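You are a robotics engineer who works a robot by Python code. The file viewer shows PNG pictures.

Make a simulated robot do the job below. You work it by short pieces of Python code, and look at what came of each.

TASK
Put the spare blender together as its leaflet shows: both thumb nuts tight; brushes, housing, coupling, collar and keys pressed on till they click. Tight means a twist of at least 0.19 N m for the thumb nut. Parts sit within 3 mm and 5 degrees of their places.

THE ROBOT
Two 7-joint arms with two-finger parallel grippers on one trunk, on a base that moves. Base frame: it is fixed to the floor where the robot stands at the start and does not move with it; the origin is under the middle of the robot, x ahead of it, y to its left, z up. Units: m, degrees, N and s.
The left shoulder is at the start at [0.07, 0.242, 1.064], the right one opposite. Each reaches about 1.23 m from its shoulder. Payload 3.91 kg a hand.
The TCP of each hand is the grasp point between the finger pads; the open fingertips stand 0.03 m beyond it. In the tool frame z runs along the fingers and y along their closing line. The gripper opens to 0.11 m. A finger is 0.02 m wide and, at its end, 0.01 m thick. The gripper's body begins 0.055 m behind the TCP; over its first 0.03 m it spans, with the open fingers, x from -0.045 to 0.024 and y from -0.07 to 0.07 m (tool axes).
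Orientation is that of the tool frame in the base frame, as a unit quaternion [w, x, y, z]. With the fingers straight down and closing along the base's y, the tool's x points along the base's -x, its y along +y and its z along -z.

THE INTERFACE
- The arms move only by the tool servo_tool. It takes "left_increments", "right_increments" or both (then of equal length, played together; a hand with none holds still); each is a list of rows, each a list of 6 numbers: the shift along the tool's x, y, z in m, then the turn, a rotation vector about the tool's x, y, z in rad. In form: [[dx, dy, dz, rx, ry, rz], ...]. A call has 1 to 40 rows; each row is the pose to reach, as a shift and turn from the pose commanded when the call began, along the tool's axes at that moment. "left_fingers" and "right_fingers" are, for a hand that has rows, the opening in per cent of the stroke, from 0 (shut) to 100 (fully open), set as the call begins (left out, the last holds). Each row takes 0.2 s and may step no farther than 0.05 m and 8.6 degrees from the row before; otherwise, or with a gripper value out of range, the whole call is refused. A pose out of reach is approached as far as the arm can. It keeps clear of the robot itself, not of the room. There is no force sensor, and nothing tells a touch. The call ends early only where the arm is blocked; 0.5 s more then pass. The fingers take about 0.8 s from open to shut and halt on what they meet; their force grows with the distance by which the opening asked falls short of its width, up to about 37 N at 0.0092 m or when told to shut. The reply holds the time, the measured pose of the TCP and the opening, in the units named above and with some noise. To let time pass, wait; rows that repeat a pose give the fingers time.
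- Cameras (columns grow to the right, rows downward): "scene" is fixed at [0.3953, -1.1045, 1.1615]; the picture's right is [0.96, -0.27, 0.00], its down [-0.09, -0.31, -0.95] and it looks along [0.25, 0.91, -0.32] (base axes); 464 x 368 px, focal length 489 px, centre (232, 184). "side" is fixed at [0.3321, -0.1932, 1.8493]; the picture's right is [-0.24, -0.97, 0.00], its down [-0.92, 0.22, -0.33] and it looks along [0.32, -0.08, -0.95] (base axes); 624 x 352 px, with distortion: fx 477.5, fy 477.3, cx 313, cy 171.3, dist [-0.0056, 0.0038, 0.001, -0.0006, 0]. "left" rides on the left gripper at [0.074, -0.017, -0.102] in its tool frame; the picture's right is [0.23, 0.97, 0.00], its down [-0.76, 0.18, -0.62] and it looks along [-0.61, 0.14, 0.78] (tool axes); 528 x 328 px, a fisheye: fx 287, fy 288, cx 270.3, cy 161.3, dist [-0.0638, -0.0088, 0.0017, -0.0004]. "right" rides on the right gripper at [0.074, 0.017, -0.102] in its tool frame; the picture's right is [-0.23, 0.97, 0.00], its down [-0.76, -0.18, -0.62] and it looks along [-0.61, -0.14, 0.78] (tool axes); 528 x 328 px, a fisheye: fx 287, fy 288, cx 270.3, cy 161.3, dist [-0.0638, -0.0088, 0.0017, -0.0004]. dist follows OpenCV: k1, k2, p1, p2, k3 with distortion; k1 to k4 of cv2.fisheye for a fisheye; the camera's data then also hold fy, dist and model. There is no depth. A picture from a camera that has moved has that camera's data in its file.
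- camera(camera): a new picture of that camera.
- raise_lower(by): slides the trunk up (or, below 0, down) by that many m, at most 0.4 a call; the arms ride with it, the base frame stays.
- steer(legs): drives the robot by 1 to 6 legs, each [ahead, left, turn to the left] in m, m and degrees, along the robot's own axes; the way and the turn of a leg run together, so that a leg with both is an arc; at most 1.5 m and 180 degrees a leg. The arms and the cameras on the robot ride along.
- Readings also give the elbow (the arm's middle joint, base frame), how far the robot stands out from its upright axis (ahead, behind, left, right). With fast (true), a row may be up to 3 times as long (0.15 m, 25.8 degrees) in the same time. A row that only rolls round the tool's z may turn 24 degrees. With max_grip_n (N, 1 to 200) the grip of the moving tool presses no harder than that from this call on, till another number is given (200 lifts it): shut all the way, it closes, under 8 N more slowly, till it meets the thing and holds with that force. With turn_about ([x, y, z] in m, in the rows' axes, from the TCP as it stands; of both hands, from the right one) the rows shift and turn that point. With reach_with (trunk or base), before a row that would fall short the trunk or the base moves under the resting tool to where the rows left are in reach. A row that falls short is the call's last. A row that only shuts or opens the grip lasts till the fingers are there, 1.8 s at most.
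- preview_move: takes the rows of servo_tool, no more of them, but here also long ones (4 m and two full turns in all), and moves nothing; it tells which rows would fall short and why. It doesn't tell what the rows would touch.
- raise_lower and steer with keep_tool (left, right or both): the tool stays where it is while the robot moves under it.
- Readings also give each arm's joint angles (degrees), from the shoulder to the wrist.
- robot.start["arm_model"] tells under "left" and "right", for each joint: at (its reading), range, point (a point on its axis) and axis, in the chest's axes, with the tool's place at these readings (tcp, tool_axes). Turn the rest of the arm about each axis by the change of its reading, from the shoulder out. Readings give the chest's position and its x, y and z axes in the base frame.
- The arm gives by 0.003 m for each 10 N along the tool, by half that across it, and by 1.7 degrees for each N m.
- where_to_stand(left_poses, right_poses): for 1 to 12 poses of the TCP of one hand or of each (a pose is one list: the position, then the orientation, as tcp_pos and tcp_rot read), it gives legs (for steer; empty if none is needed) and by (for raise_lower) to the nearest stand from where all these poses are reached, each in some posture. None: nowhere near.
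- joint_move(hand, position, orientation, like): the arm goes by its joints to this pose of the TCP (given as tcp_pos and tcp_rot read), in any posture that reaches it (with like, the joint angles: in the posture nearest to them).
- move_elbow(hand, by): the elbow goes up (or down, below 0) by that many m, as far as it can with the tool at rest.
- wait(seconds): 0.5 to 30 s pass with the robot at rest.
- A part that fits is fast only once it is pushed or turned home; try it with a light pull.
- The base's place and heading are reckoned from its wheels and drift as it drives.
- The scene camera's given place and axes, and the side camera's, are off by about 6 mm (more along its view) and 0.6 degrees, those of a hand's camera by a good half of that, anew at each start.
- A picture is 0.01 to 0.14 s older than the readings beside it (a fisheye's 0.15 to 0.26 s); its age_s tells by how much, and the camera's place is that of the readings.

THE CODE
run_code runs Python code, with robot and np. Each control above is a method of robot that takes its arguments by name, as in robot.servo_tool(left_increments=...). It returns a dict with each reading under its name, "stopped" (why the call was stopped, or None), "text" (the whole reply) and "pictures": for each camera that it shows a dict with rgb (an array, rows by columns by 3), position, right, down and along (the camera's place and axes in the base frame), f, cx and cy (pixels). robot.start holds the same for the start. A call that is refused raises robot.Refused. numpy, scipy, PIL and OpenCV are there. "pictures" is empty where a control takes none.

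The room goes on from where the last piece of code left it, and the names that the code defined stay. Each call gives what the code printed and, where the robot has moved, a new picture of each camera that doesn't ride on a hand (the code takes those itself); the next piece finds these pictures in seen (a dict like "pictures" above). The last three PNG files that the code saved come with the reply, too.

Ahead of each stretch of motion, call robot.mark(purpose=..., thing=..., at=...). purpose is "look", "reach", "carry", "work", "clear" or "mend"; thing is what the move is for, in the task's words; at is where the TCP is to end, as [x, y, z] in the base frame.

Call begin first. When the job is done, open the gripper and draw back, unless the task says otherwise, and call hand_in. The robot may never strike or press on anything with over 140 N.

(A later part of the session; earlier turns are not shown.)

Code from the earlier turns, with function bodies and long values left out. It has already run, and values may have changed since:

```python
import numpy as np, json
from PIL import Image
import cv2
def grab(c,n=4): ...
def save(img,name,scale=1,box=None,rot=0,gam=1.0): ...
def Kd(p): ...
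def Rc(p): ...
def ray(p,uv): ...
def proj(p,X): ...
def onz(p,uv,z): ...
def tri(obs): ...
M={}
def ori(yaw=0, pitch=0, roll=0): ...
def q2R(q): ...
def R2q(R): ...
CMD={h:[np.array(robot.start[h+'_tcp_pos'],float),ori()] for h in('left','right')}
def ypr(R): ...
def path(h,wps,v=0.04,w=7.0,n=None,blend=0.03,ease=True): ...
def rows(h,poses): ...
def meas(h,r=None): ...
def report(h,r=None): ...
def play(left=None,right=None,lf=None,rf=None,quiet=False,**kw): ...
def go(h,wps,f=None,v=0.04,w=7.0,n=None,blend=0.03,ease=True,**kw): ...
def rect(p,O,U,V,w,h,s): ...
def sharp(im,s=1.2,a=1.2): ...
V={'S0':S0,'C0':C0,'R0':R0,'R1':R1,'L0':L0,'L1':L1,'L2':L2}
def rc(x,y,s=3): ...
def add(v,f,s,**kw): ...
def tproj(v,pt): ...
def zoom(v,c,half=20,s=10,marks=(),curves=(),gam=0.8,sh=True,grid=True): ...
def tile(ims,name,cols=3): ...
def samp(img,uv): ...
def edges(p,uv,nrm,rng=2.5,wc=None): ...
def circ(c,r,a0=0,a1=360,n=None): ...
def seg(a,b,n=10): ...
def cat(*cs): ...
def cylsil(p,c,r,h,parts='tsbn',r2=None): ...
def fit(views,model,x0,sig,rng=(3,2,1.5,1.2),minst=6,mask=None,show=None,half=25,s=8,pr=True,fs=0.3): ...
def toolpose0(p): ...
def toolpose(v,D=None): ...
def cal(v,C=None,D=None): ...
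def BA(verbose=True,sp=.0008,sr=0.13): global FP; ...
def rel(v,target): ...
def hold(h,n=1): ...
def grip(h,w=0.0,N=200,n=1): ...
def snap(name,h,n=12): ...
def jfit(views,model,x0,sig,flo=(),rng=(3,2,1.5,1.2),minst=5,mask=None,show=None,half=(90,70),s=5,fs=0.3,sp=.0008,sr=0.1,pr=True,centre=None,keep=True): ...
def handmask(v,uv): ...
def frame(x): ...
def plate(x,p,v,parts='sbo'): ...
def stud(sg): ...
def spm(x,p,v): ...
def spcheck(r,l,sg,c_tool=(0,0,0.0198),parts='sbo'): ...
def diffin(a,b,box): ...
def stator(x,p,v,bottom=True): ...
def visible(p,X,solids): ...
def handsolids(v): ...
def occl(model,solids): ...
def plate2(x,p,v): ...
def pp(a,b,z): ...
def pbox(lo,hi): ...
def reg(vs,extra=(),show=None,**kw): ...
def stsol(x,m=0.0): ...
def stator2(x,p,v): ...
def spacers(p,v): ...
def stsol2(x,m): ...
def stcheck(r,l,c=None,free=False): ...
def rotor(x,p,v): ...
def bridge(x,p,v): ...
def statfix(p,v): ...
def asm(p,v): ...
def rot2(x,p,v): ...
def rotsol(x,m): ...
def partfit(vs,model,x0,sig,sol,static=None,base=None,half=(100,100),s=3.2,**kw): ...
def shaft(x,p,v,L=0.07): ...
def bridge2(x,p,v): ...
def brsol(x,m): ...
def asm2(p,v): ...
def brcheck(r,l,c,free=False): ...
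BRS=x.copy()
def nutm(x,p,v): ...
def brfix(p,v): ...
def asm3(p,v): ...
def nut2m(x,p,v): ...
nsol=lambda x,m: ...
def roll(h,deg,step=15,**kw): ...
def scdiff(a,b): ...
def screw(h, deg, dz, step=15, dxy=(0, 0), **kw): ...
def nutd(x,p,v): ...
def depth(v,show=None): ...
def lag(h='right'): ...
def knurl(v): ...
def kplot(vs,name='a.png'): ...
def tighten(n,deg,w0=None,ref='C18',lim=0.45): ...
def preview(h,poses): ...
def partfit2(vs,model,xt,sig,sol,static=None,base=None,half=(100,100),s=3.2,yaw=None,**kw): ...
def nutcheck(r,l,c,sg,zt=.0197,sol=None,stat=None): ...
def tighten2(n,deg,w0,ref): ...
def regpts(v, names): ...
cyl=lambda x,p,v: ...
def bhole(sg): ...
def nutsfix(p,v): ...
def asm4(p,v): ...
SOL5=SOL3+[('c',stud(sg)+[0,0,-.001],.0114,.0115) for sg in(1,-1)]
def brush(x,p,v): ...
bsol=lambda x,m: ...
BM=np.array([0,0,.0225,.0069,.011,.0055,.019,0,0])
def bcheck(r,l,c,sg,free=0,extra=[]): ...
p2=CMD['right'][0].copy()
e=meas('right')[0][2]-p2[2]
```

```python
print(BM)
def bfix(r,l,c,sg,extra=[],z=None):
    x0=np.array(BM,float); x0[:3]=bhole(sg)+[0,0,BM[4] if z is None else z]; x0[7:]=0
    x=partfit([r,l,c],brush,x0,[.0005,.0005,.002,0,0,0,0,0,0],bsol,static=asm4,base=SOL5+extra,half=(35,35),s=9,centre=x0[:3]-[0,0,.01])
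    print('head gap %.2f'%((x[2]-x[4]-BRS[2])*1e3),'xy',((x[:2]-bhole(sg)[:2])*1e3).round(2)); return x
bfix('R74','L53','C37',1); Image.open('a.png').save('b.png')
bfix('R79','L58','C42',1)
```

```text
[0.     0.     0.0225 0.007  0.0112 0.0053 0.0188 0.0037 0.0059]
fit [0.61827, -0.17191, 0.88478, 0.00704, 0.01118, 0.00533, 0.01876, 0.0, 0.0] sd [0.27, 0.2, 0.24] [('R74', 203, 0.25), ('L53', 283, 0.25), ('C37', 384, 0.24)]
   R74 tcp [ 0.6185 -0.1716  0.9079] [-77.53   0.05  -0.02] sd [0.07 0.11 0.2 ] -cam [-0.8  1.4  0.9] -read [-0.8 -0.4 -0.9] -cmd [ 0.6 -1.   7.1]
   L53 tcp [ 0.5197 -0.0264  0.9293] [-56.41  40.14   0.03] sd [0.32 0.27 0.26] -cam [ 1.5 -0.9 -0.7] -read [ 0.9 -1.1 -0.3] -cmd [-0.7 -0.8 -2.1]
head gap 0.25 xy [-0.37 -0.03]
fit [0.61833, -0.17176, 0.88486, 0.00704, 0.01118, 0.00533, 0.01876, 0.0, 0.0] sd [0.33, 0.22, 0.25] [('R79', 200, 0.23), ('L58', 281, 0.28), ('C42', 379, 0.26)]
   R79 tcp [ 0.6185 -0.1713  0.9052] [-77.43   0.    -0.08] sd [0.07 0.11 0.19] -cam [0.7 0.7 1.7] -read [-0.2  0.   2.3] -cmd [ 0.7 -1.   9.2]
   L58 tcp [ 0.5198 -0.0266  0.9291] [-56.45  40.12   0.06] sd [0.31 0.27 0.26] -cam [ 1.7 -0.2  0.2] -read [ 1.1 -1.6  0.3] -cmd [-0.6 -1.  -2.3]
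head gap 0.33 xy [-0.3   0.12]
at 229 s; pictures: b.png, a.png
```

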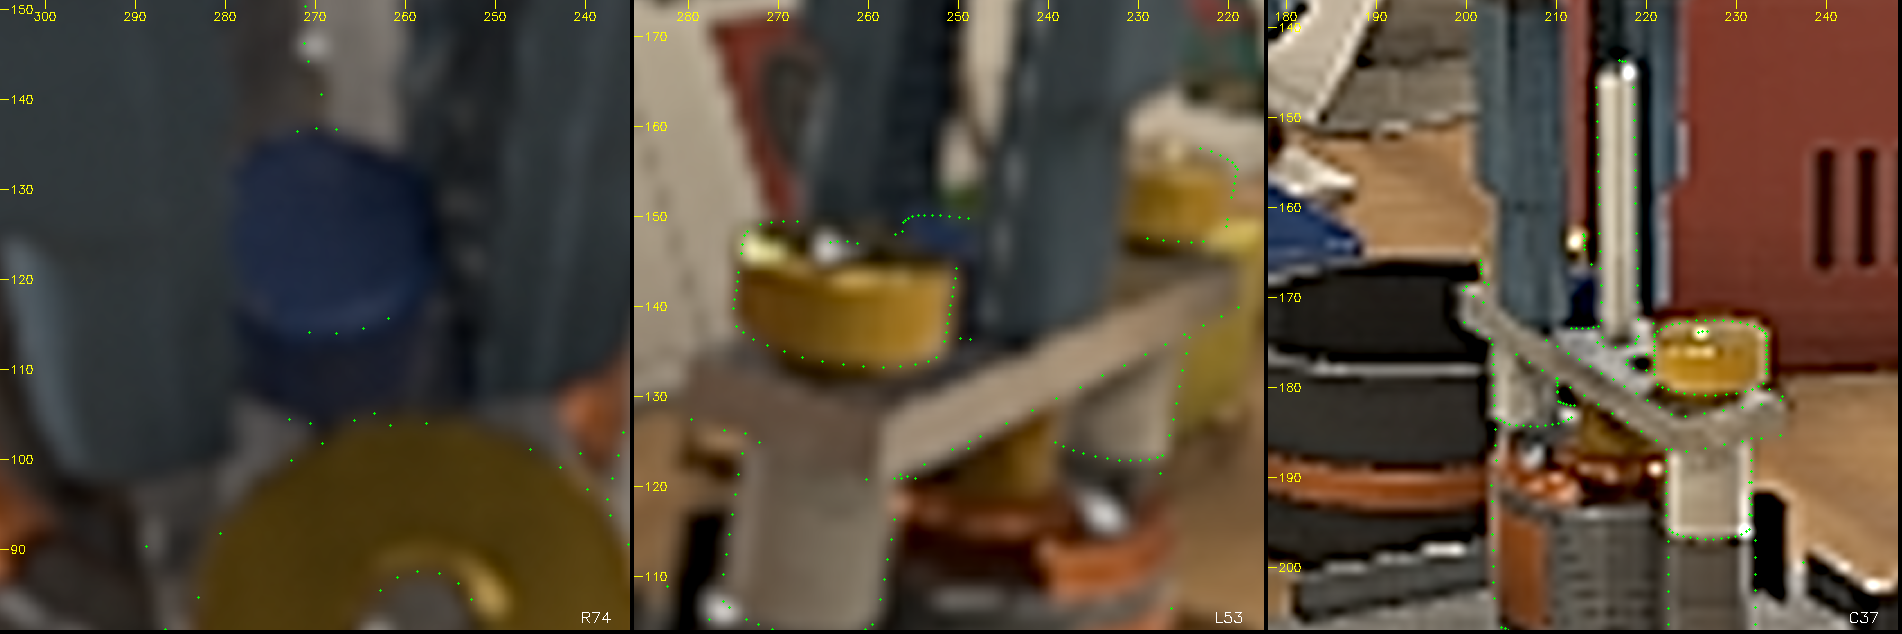

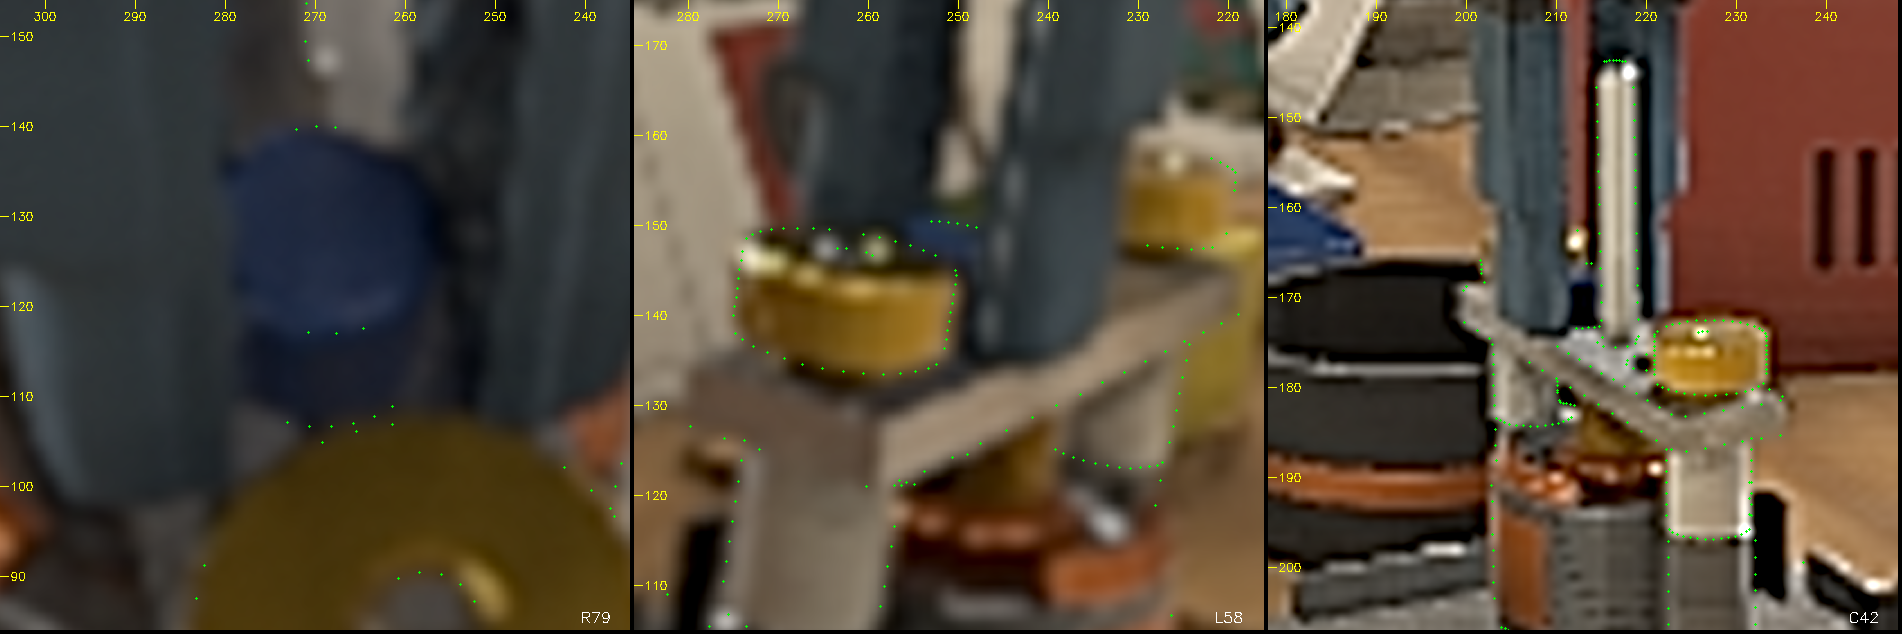

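```python
p2=CMD['right'][0].copy()
robot.mark(purpose='work',thing='brush',at=[p2[0],p2[1],0.9095])
p2[2]=0.9055; go('right',[(p2,None)],n=2)
p2[2]=0.9095; go('right',[(p2,None)],n=3,max_grip_n=2.5)
snap('R80','right'); snap('L59','left'); snap('C43','scene')
bfix('R80','L59','C43',1,z=BM[4]+.001)
```

```text
right t=229.7 pos [ 0.6188 -0.1713  0.9029] err mm [ 1.  -1.  -2.6] ypr [-77.34  -0.     0.  ] rerr [-0.04  0.2   0.05] w 0.0127 q [-46.6, 141.8, 42.4, 125.1, 109.9, -58.8, 144.7] 
right t=230.6 pos [ 0.6201 -0.1719  0.9081] err mm [ 2.3 -1.6 -1.4] ypr [-77.41   0.11   0.23] rerr [-0.1  -0.06 -0.02] w 0.0137 q [-46.2, 141.8, 42.4, 125.3, 109.9, -58.9, 144.8] 
R80 cam-tcp [ 0.6186 -0.1713  0.9075] [-77.31   0.1    0.17] read [ 0.6201 -0.1719  0.9081] [-77.41   0.11   0.23]
L59 cam-tcp [ 0.5186 -0.0265  0.9293] [-56.64  40.13   0.23] read [ 0.5185 -0.0247  0.9291] [-56.66  40.14   0.25]
fit [0.61831, -0.17273, 0.88505, 0.00704, 0.01118, 0.00533, 0.01876, 0.0, 0.0] sd [0.29, 0.21, 0.24] [('R80', 202, 0.23), ('L59', 282, 0.27), ('C43', 393, 0.26)]
   R80 tcp [ 0.6188 -0.1713  0.9084] [-77.42   0.07   0.1 ] sd [0.07 0.11 0.2 ] -cam [0.2 0.  0.9] -read [-1.3  0.6  0.3] -cmd [ 0.9 -1.  -1.1]
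   L59 tcp [ 0.5203 -0.0265  0.9291] [-56.44  40.18   0.08] sd [0.32 0.27 0.26] -cam [ 1.7 -0.  -0.2] -read [ 1.8 -1.8  0. ] -cmd [-0.1 -0.9 -2.3]
head gap 0.53 xy [-0.32 -0.85]
at 231 s; pictures: scene, side, a.png
```

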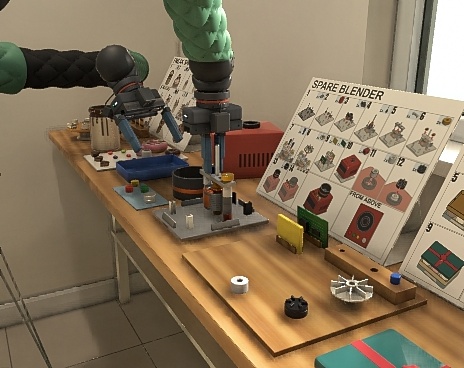

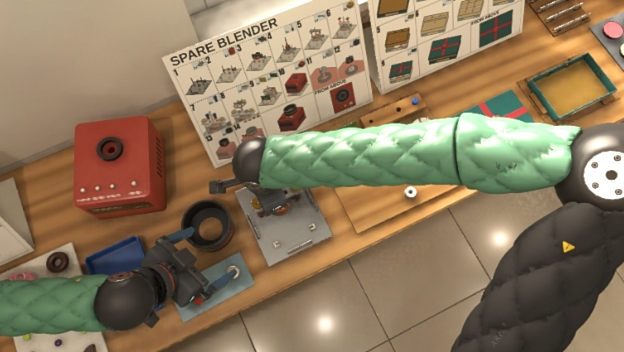

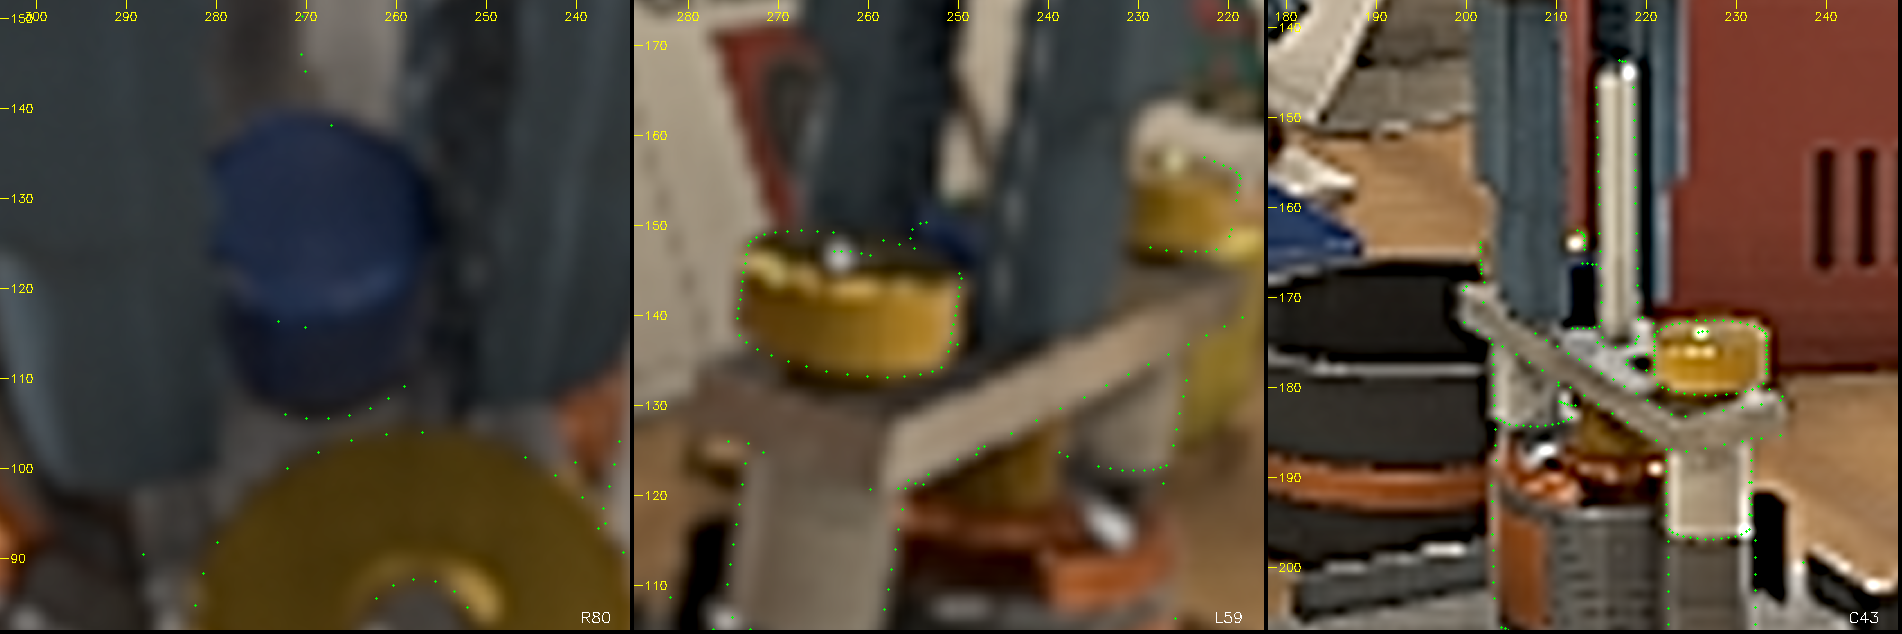

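```python
p2=CMD['right'][0].copy(); p2[2]=0.9048
robot.mark(purpose='mend',thing='brush',at=p2.tolist())
go('right',[(p2,None)],n=3)
snap('R81','right'); snap('L60','left'); snap('C44','scene')
def bcmp(rs,ls,cs):
    c=bhole(1)+[0,0,.006]; ims=[]
    for vs,hf in((rs,22),(ls,16),(cs,11)):
        for v in vs: ims.append(zoom(v,proj(cal(v),c),hf,200/hf))
    tile(ims,'b.png',len(rs))
bfix('R81','L60','C44',1,z=BM[4]+.0005)
bcmp(['R74','R79','R80','R81'],['L53','L58','L59','L60'],['C37','C42','C43','C44'])
```

```text
right t=231.6 pos [ 0.6191 -0.1702  0.9039] err mm [ 1.3  0.1 -0.9] ypr [-77.41   0.02   0.16] rerr [-0.03  0.03 -0.02] w 0.0137 q [-46.5, 141.9, 42.2, 125.3, 109.7, -58.6, 144.8] 
R81 cam-tcp [ 0.619  -0.1703  0.9052] [-77.26   0.13   0.05] read [ 0.6191 -0.1702  0.9039] [-77.41   0.02   0.16]
L60 cam-tcp [ 0.5185 -0.0265  0.9292] [-56.65  40.13   0.23] read [ 0.5184 -0.0247  0.929 ] [-56.66  40.14   0.25]
fit [0.61847, -0.17179, 0.88495, 0.00704, 0.01118, 0.00533, 0.01876, 0.0, 0.0] sd [0.28, 0.2, 0.23] [('R81', 201, 0.21), ('L60', 289, 0.27), ('C44', 386, 0.25)]
   R81 tcp [ 0.6187 -0.1712  0.9054] [-77.44   0.09   0.03] sd [0.07 0.11 0.19] -cam [-0.3 -0.9  0.2] -read [-0.4 -1.   1.5] -cmd [ 0.9 -0.9  0.6]
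   L60 tcp [ 0.52   -0.0266  0.9292] [-56.44  40.17   0.09] sd [0.32 0.26 0.26] -cam [ 1.5 -0.2  0. ] -read [ 1.6 -1.9  0.2] -cmd [-0.5 -1.  -2.2]
head gap 0.42 xy [-0.17  0.08]
at 232 s; pictures: scene, side, a.png, b.png
```

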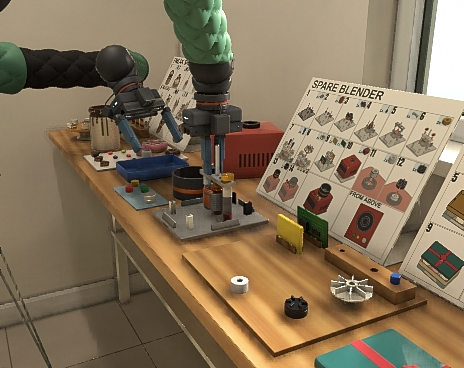

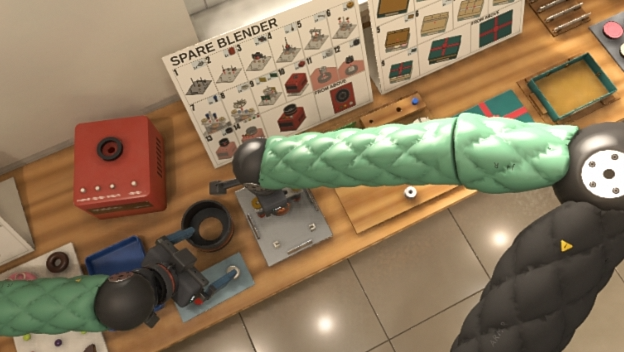

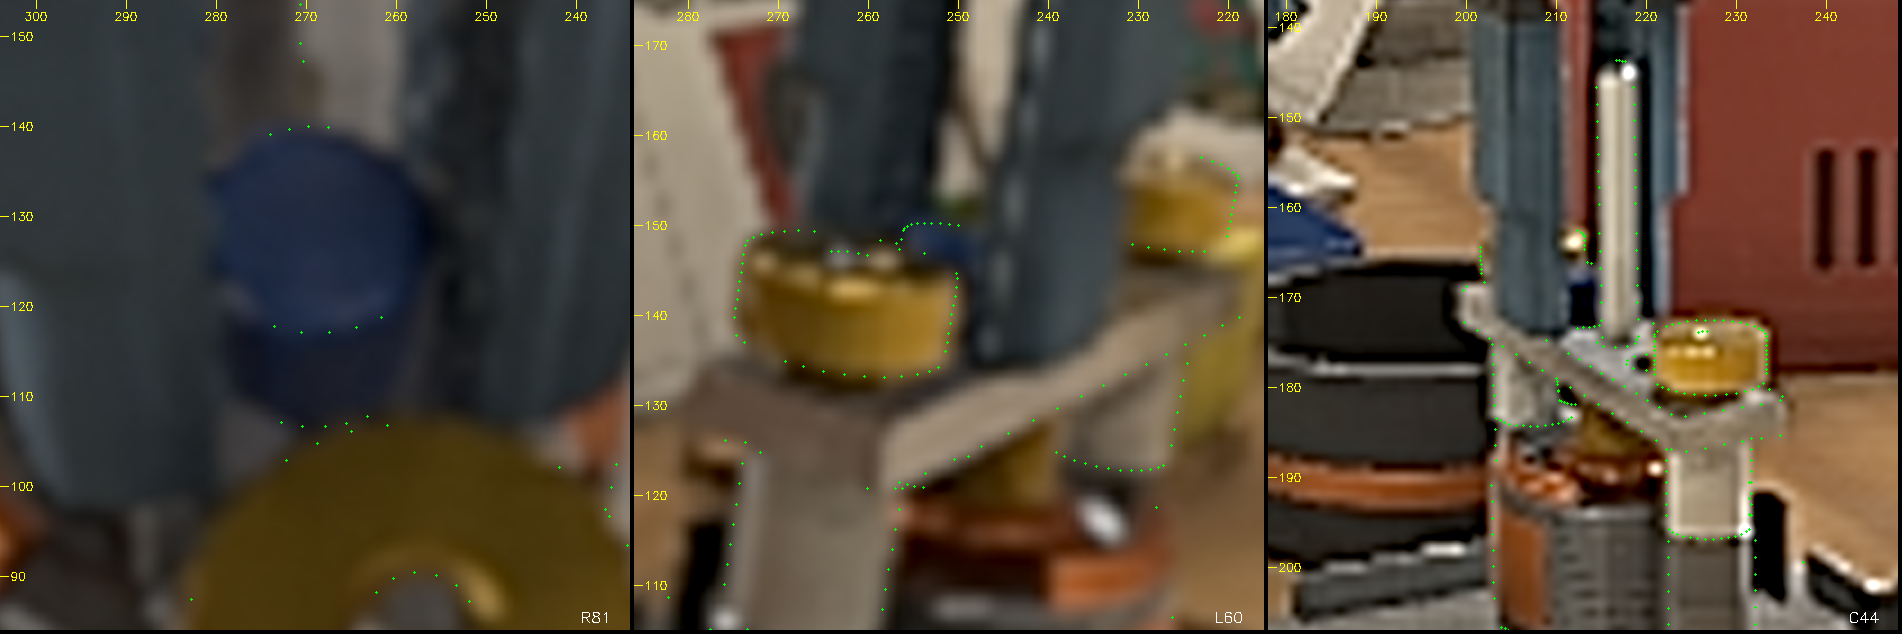

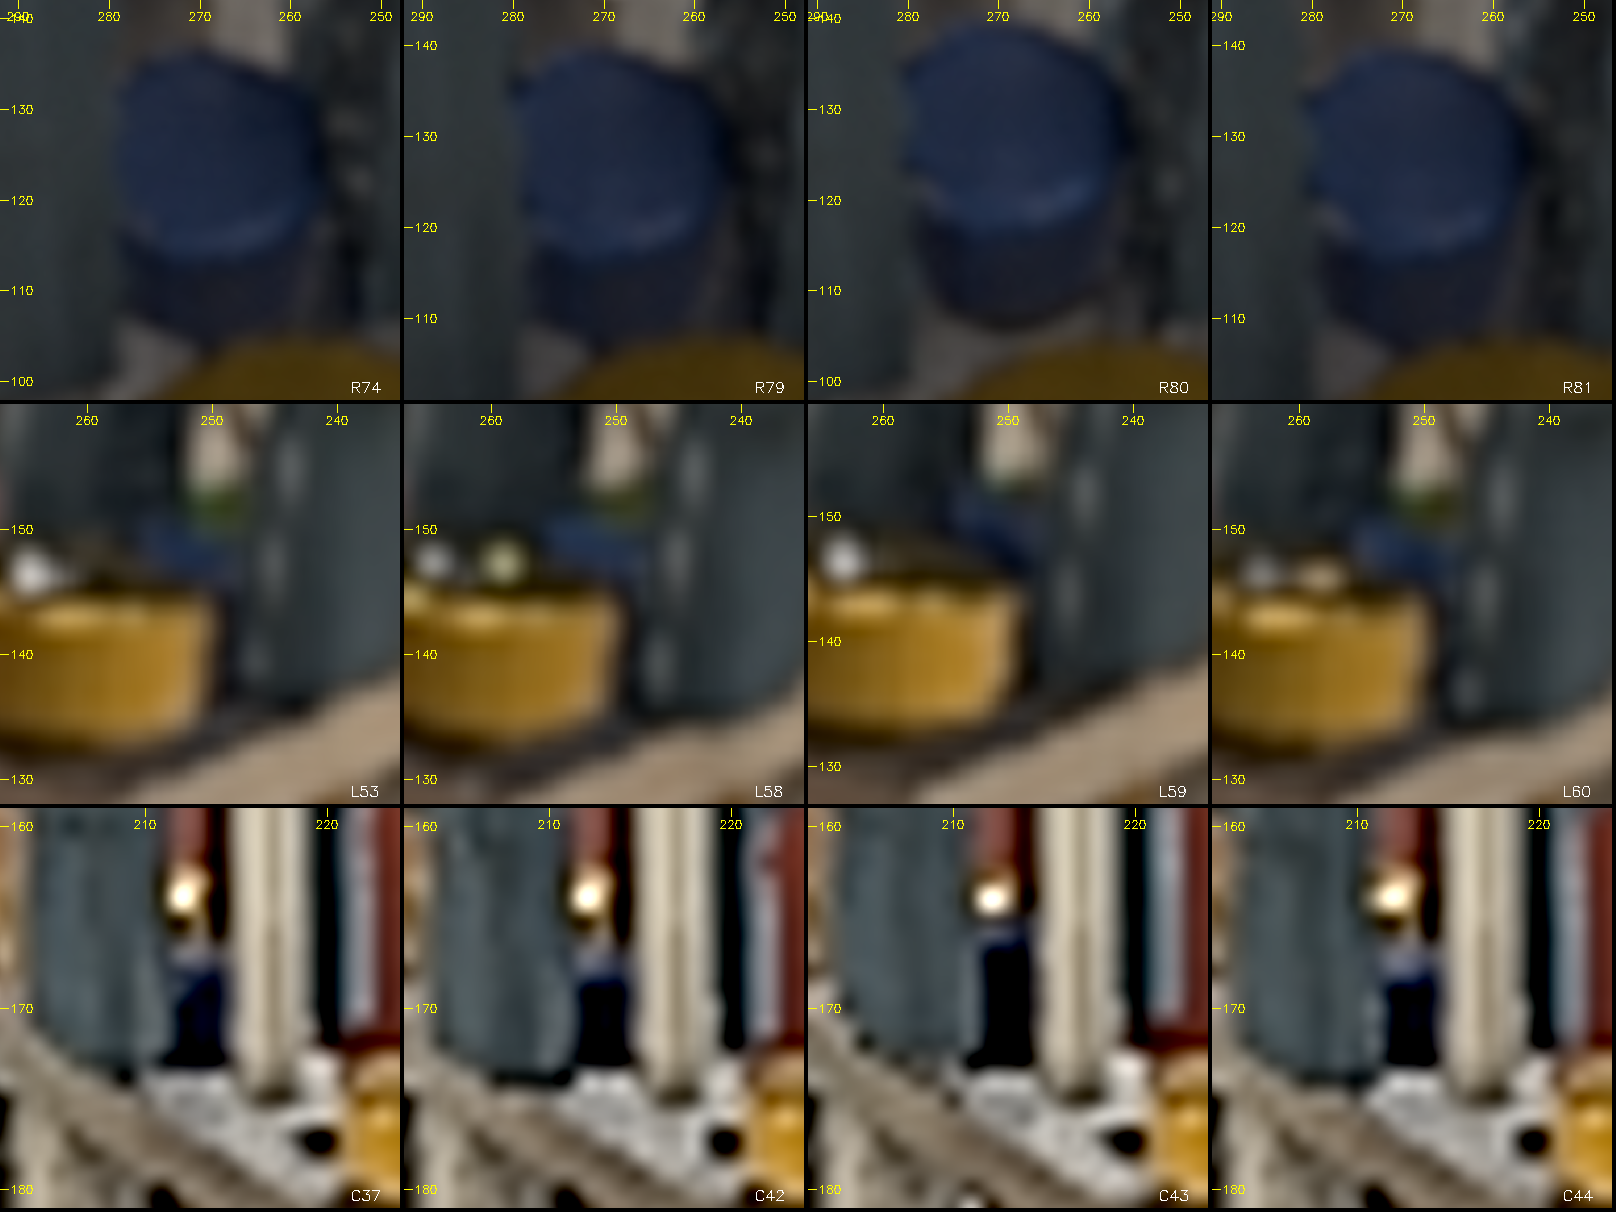

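```python
import types,os
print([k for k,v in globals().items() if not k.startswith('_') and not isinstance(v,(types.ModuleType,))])
print(sorted(os.listdir('.')))
print({k:np.round(v,4).tolist() for k,v in M.items()})
```

```text
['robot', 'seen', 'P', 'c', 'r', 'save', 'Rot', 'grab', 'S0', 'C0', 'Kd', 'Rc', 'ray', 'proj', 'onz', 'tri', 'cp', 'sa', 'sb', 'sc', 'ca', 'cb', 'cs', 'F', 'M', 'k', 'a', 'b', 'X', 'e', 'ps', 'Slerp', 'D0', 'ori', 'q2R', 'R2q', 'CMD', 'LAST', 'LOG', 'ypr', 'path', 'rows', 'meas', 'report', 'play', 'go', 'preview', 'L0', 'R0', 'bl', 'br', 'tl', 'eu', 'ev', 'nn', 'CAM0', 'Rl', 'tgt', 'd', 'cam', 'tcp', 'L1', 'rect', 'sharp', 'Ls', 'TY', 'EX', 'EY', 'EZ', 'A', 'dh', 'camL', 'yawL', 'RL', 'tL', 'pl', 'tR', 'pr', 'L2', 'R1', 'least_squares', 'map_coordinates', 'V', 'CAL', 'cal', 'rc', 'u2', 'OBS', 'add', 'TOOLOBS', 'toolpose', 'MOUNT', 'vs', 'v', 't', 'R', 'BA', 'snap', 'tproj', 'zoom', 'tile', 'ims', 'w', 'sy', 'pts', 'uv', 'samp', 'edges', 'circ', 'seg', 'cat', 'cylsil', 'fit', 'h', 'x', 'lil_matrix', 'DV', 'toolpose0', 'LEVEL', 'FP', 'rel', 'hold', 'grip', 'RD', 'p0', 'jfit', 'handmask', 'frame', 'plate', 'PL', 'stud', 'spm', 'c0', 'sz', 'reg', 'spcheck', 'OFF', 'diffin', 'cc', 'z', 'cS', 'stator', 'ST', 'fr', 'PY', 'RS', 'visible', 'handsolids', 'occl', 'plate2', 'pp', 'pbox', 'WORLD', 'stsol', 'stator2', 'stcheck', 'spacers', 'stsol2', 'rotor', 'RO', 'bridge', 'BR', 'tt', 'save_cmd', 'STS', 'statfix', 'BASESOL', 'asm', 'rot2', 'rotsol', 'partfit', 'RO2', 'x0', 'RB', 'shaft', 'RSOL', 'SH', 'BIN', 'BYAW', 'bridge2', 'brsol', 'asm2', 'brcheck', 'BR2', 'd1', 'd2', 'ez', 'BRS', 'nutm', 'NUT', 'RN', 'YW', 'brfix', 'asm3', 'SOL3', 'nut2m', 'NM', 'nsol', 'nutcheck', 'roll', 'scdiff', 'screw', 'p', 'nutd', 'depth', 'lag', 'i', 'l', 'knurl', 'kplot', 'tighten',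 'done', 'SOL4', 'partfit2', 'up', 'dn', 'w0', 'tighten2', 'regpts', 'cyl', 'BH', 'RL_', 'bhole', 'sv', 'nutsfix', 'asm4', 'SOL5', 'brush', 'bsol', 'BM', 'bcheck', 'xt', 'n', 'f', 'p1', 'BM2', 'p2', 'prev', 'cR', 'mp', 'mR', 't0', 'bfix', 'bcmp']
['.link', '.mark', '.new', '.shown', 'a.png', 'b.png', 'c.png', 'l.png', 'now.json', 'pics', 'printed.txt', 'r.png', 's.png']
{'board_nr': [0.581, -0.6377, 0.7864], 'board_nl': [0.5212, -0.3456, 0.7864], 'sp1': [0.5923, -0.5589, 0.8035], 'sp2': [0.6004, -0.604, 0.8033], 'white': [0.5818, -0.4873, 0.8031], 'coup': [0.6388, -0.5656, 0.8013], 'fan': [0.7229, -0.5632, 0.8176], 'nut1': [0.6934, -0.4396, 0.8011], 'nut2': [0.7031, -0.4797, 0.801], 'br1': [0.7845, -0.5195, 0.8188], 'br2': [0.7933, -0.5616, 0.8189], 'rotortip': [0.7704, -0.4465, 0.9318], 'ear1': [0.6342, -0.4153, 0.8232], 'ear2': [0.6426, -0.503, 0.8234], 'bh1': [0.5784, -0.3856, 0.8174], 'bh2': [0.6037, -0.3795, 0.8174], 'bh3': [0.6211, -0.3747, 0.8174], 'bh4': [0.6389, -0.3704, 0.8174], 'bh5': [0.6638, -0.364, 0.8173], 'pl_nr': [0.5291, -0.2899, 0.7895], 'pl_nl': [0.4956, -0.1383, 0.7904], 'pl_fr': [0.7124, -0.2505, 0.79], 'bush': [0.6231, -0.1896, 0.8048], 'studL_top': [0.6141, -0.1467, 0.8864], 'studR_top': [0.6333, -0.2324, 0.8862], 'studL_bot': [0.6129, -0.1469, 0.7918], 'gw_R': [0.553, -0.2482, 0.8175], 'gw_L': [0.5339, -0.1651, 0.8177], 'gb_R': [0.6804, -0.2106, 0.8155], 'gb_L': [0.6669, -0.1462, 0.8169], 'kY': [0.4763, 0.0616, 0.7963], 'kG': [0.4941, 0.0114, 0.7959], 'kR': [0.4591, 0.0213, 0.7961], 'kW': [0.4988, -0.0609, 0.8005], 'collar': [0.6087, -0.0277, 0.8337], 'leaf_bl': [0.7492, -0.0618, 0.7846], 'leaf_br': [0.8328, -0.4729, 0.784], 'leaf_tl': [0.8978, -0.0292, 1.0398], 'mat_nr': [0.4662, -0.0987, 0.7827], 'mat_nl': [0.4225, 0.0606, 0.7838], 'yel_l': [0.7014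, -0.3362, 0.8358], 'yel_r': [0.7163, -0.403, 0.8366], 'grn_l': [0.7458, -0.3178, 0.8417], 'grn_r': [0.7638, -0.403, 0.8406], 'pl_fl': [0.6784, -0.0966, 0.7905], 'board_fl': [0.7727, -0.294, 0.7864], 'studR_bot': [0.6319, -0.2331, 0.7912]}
at 232 s; pictures: none, as the robot has not moved
```

```python
bl_,br_,tl_=M['leaf_bl'],M['leaf_br'],M['leaf_tl']
U_=(br_-bl_); Wd=np.linalg.norm(U_); U_=U_/Wd; V_=(bl_-tl_); V_=V_-U_*(V_@U_); Hd=np.linalg.norm(V_); V_/=Hd; O_=bl_-V_*Hd
print(Wd,Hd)
def score(v,a,b):
    p=cal(v); X=O_+a*U_+b*V_; 
    if (X-p['position'])@p['along']<0.02: return 0
    uv=proj(p,np.array([X,X+.001*U_,X+.001*V_])); H,W=p['rgb'].shape[:2]
    if not(20<uv[0,0]<W-20 and 15<uv[0,1]<H-15): return 0
    return np.sqrt(abs(np.linalg.det(uv[1:]-uv[0])))
sc_=sorted([(score(v,.07,.16),v) for v in V],reverse=True)[:40]
print([(round(a,2),b) for a,b in sc_])
ims=[]
for a,v in sc_[:12]:
    im=rect(cal(v),O_+0.0*U_+.105*V_,U_,V_,.15,.10,3200)
    im=np.clip(im/np.percentile(im,98)*240,0,255).astype(np.uint8).copy(); cv2.putText(im,v,(5,15),0,.5,(255,0,0),1); ims.append(im)
tile(ims,'a.png',4)
```

```text
0.4195973844406383 0.29706048524582196
[(np.float64(1.23), 'L1'), (np.float64(0.93), 'R35'), (np.float64(0.93), 'R21'), (np.float64(0.92), 'R45'), (np.float64(0.92), 'R48'), (np.float64(0.91), 'R66'), (np.float64(0.91), 'R34'), (np.float64(0.91), 'R20'), (np.float64(0.9), 'R33'), (np.float64(0.9), 'R19'), (np.float64(0.9), 'R18'), (np.float64(0.89), 'R49'), (np.float64(0.89), 'R55'), (np.float64(0.88), 'R51'), (np.float64(0.88), 'R27'), (np.float64(0.88), 'R52'), (np.float64(0.87), 'R32'), (np.float64(0.87), 'R8'), (np.float64(0.87), 'R6'), (np.float64(0.87), 'R7'), (np.float64(0.87), 'R31'), (np.float64(0.86), 'R13'), (np.float64(0.86), 'R26'), (np.float64(0.86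), 'R11'), (np.float64(0.86), 'R12'), (np.float64(0.85), 'R5'), (np.float64(0.82), 'R25'), (np.float64(0.81), 'R28'), (np.float64(0.56), 'L45'), (np.float64(0.56), 'L46'), (np.float64(0.56), 'L47'), (np.float64(0.56), 'L54'), (np.float64(0.56), 'L15'), (np.float64(0.56), 'L25'), (np.float64(0.56), 'L26'), (np.float64(0.56), 'L21'), (np.float64(0.56), 'L59'), (np.float64(0.56), 'L35'), (np.float64(0.56), 'L29'), (np.float64(0.56), 'L32')]
at 232 s; pictures: a.png
```

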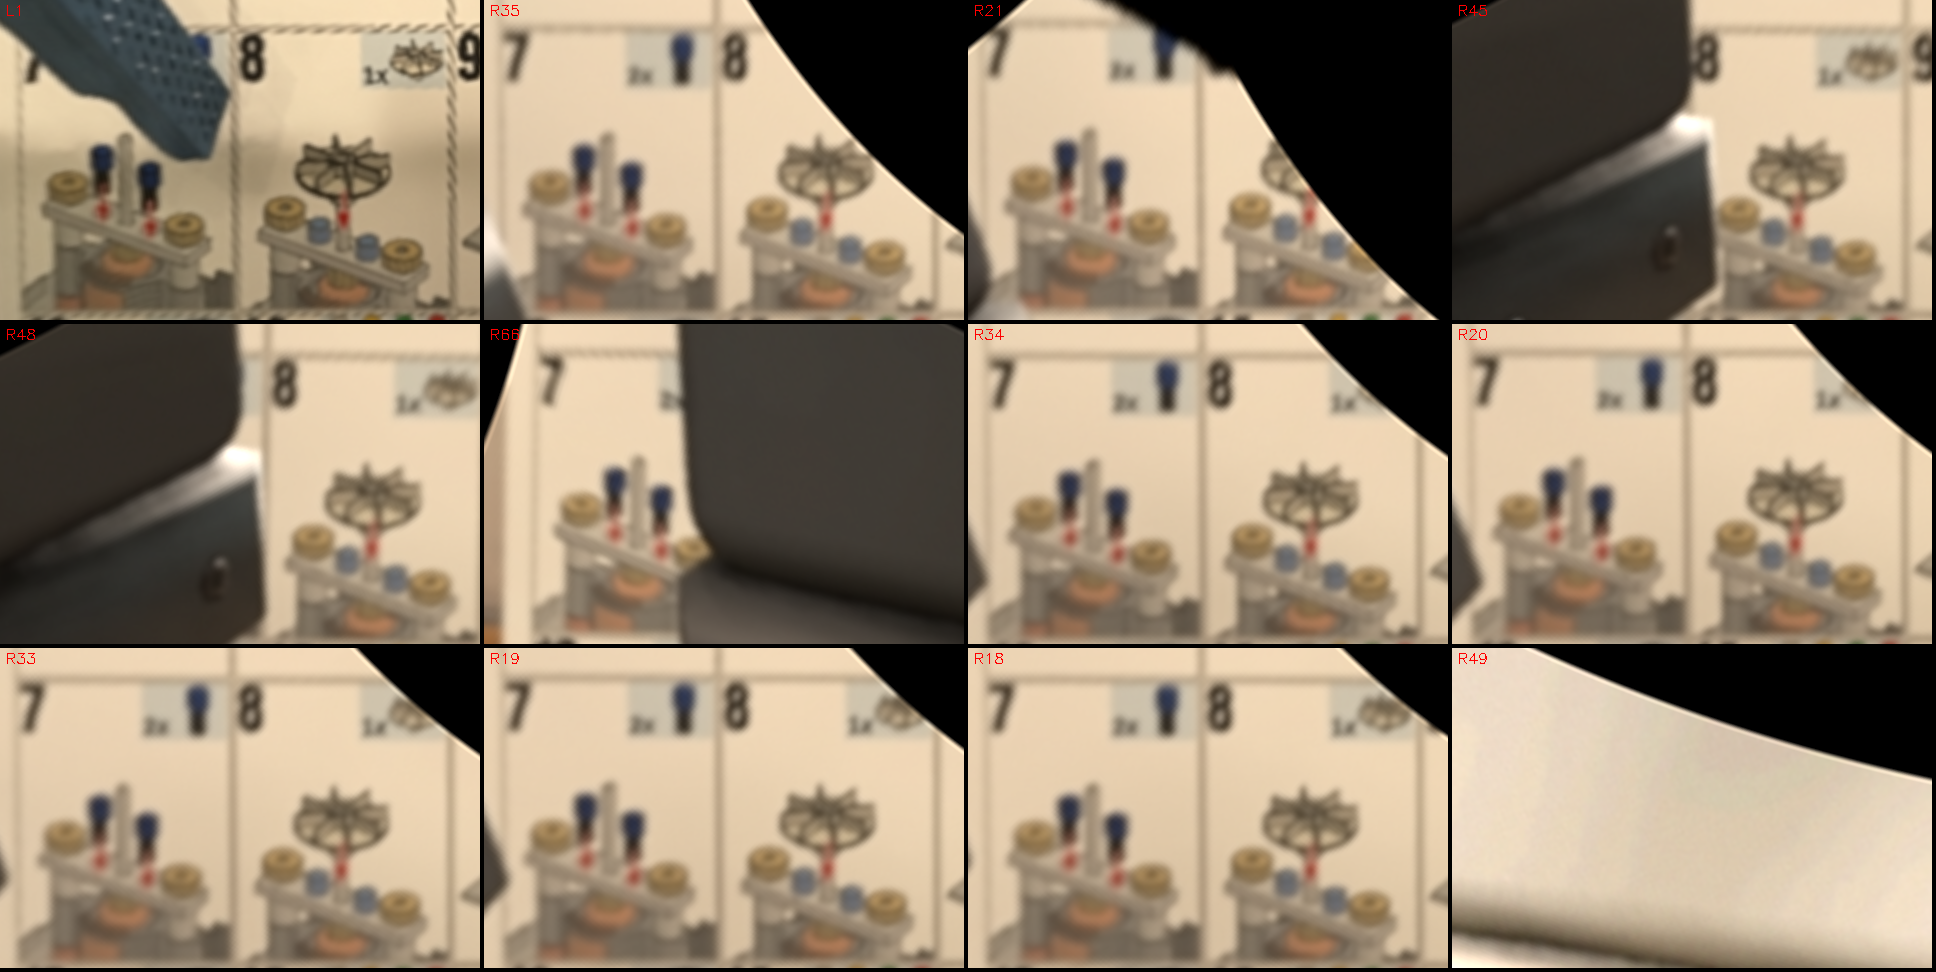

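```python
p2=CMD['right'][0].copy(); p3=p2.copy(); p3[2]=0.9095
robot.mark(purpose='mend',thing='brush',at=p3.tolist())
R_=CMD['right'][1]
play(right=[(p2,R_),(p2+[0,0,.001],R_),(p2+[0,0,.0022],R_),(p2+[0,0,.0035],R_),(p3,R_)],max_grip_n=1)
snap('R82','right'); snap('L61','left'); snap('C45','scene')
bfix('R82','L61','C45',1,z=BM[4]+.003)
bcmp(['R79','R80','R81','R82'],['L58','L59','L60','L61'],['C42','C43','C44','C45'])
```

```text
right t=233.1 pos [ 0.619  -0.1714  0.906 ] err mm [ 1.2 -1.1 -3.5] ypr [-77.41   0.2    0.3 ] rerr [-0.17 -0.14 -0.02] w 0.0136 q [-46.2, 141.9, 42.2, 125.4, 109.7, -58.7, 145.0] 
R82 cam-tcp [ 0.6184 -0.1719  0.9061] [-77.42   0.21   0.3 ] read [ 0.619  -0.1714  0.906 ] [-77.41   0.2    0.3 ]
L61 cam-tcp [ 0.5186 -0.0265  0.9292] [-56.65  40.13   0.22] read [ 0.5185 -0.0247  0.929 ] [-56.66  40.14   0.25]
fit [0.61838, -0.17215, 0.8889, 0.00704, 0.01118, 0.00533, 0.01876, 0.0, 0.0] sd [0.4, 0.41, 0.24] [('R82', 192, 0.25), ('L61', 289, 0.26), ('C45', 382, 0.25)]
   R82 tcp [ 0.6184 -0.1714  0.9074] [-77.49   0.21   0.2 ] sd [0.07 0.11 0.21] -cam [-0.   0.5  1.3] -read [-0.6 -0.   1.4] -cmd [ 0.5 -1.1 -2.1]
   L61 tcp [ 0.5201 -0.0266  0.9294] [-56.46  40.17   0.1 ] sd [0.32 0.26 0.27] -cam [ 1.6 -0.1  0.2] -read [ 1.6 -1.9  0.4] -cmd [-0.3 -1.  -2. ]
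head gap 4.38 xy [-0.26 -0.27]
at 233 s; pictures: scene, side, a.png, b.png
```

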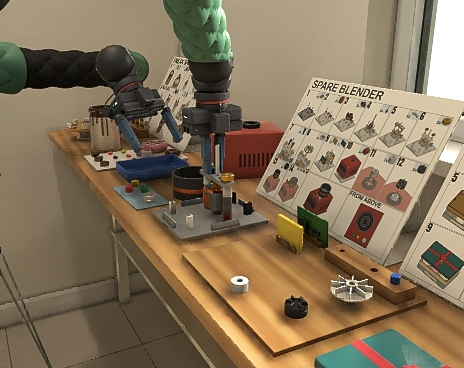

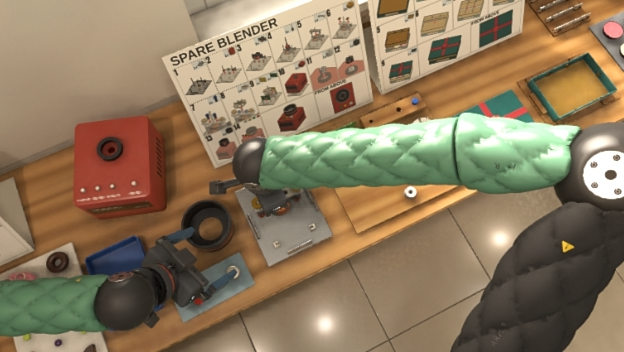

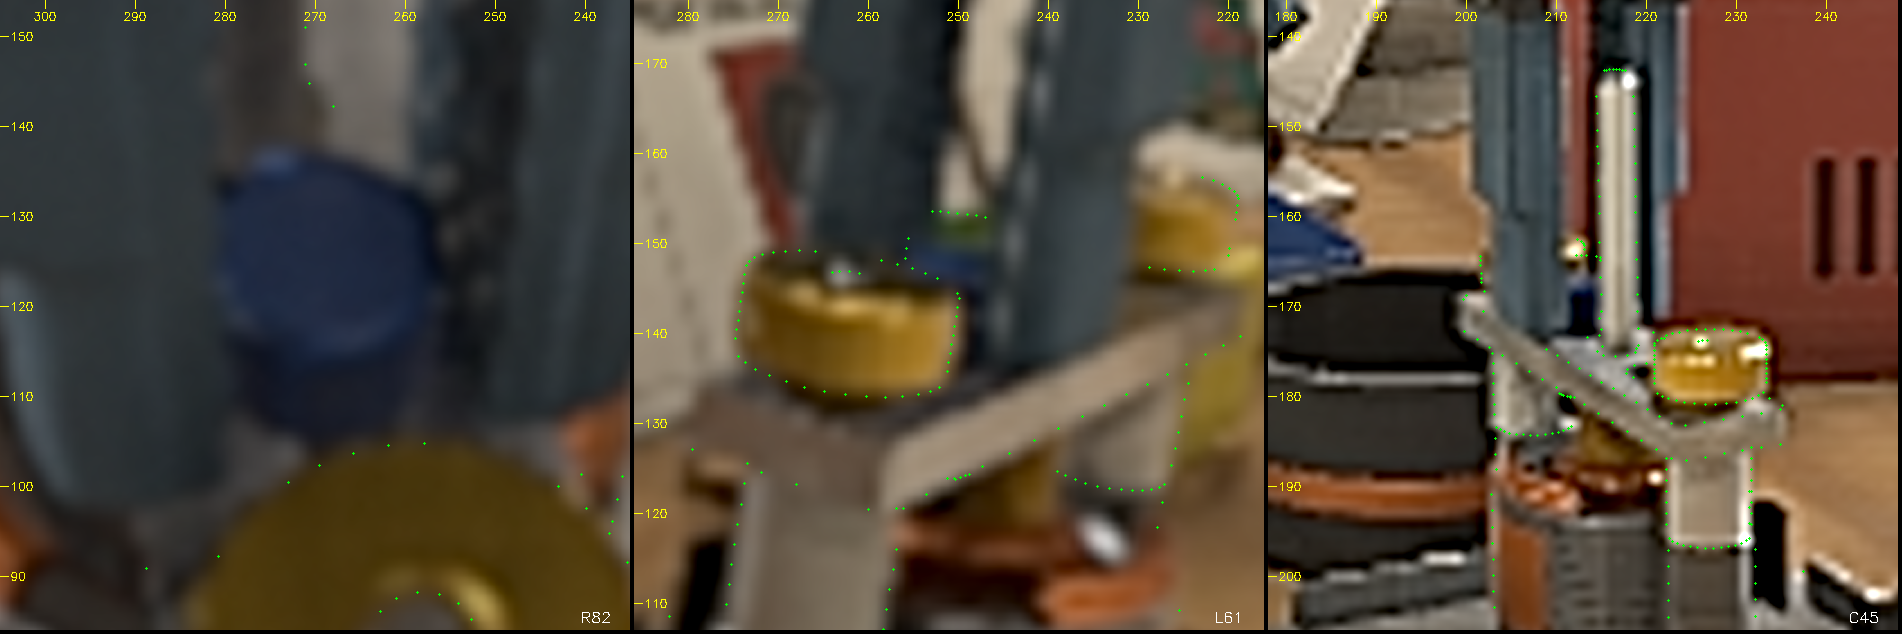

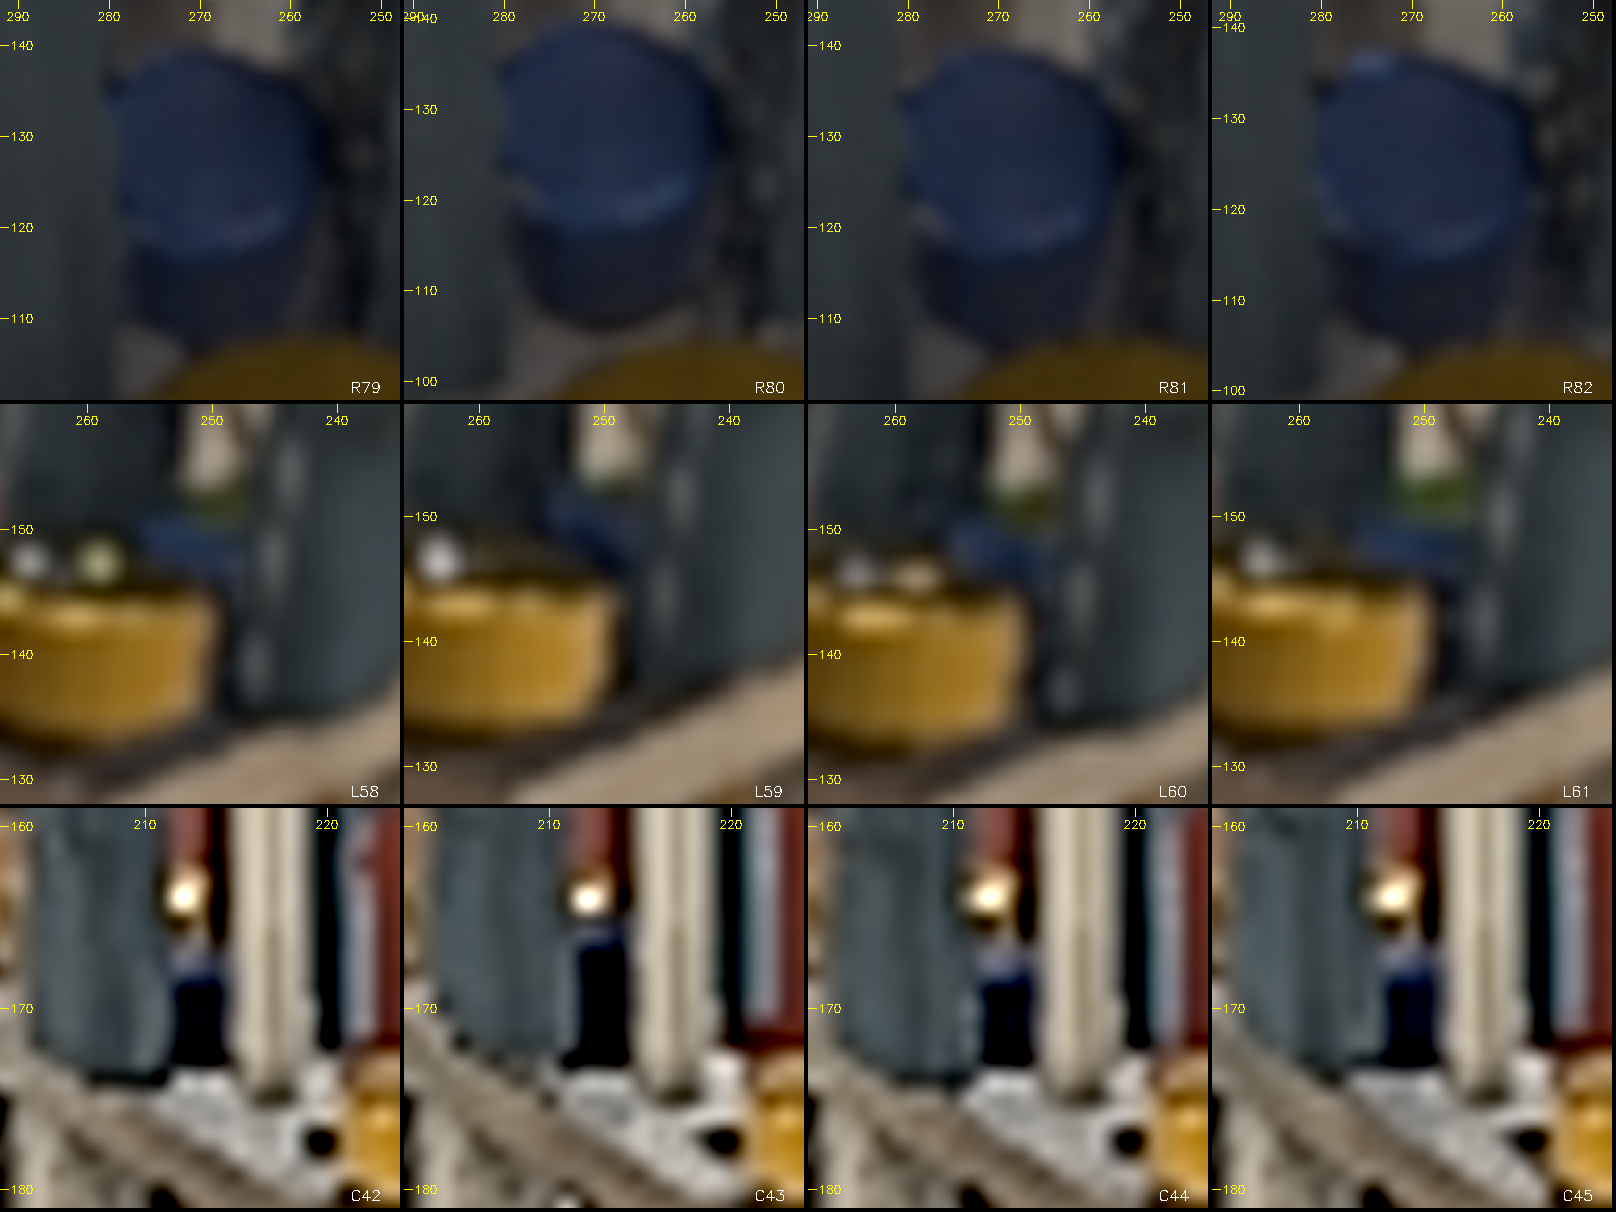

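```python
p2=CMD['right'][0].copy(); R_=CMD['right'][1]
robot.mark(purpose='mend',thing='brush',at=[p2[0],p2[1],0.9065])
Z=lambda z:(np.array([p2[0],p2[1],z]),R_)
play(right=[Z(.9095),Z(.912),Z(.919),Z(.926),Z(.930),Z(.930)],max_grip_n=12)
snap('R83','right'); snap('L62','left'); snap('C46','scene')
x,xt=bcheck('R83','L62','C46',1)
```

```text
right t=234.5 pos [ 0.6192 -0.1717  0.9291] err mm [ 1.4 -1.4 -0.9] ypr [-77.41   0.11   0.23] rerr [-0.1  -0.06 -0.02] w 0.0134 q [-44.9, 141.2, 43.5, 125.1, 111.5, -60.7, 143.9] 
R83 cam-tcp [ 0.6188 -0.1713  0.9296] [-77.41   0.18   0.2 ] read [ 0.6192 -0.1717  0.9291] [-77.41   0.11   0.23]
L62 cam-tcp [ 0.52   -0.0262  0.9288] [-56.55  40.23   0.2 ] read [ 0.5187 -0.0248  0.9287] [-56.66  40.14   0.25]
fit [-0.0005, -0.00012, 0.02346, 0.00704, 0.01118, 0.00533, 0.01876, 0.00371, 0.0059] sd [0.17, 0.1, 0.26] [('R83', 236, 0.22), ('L62', 336, 0.24), ('C46', 415, 0.27)]
   R83 tcp [ 0.6187 -0.1713  0.9284] [-77.49   0.16   0.11] sd [0.09 0.12 0.2 ] -cam [-0.1 -0.  -1.2] -read [-0.5  0.4 -0.7] -cmd [ 0.8 -1.  -1.6]
   L62 tcp [ 0.5201 -0.0266  0.9289] [-56.45  40.19   0.08] sd [0.31 0.26 0.25] -cam [ 0.1 -0.4  0.1] -read [ 1.4 -1.8  0.2] -cmd [-0.3 -1.  -2.5]
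in tool [-0.0005 -0.0001  0.0235] tip to hole [ 0.04  0.15 -1.65] head gap 20.41 tilt [0.21 0.34]
at 235 s; pictures: scene, side, a.png
```

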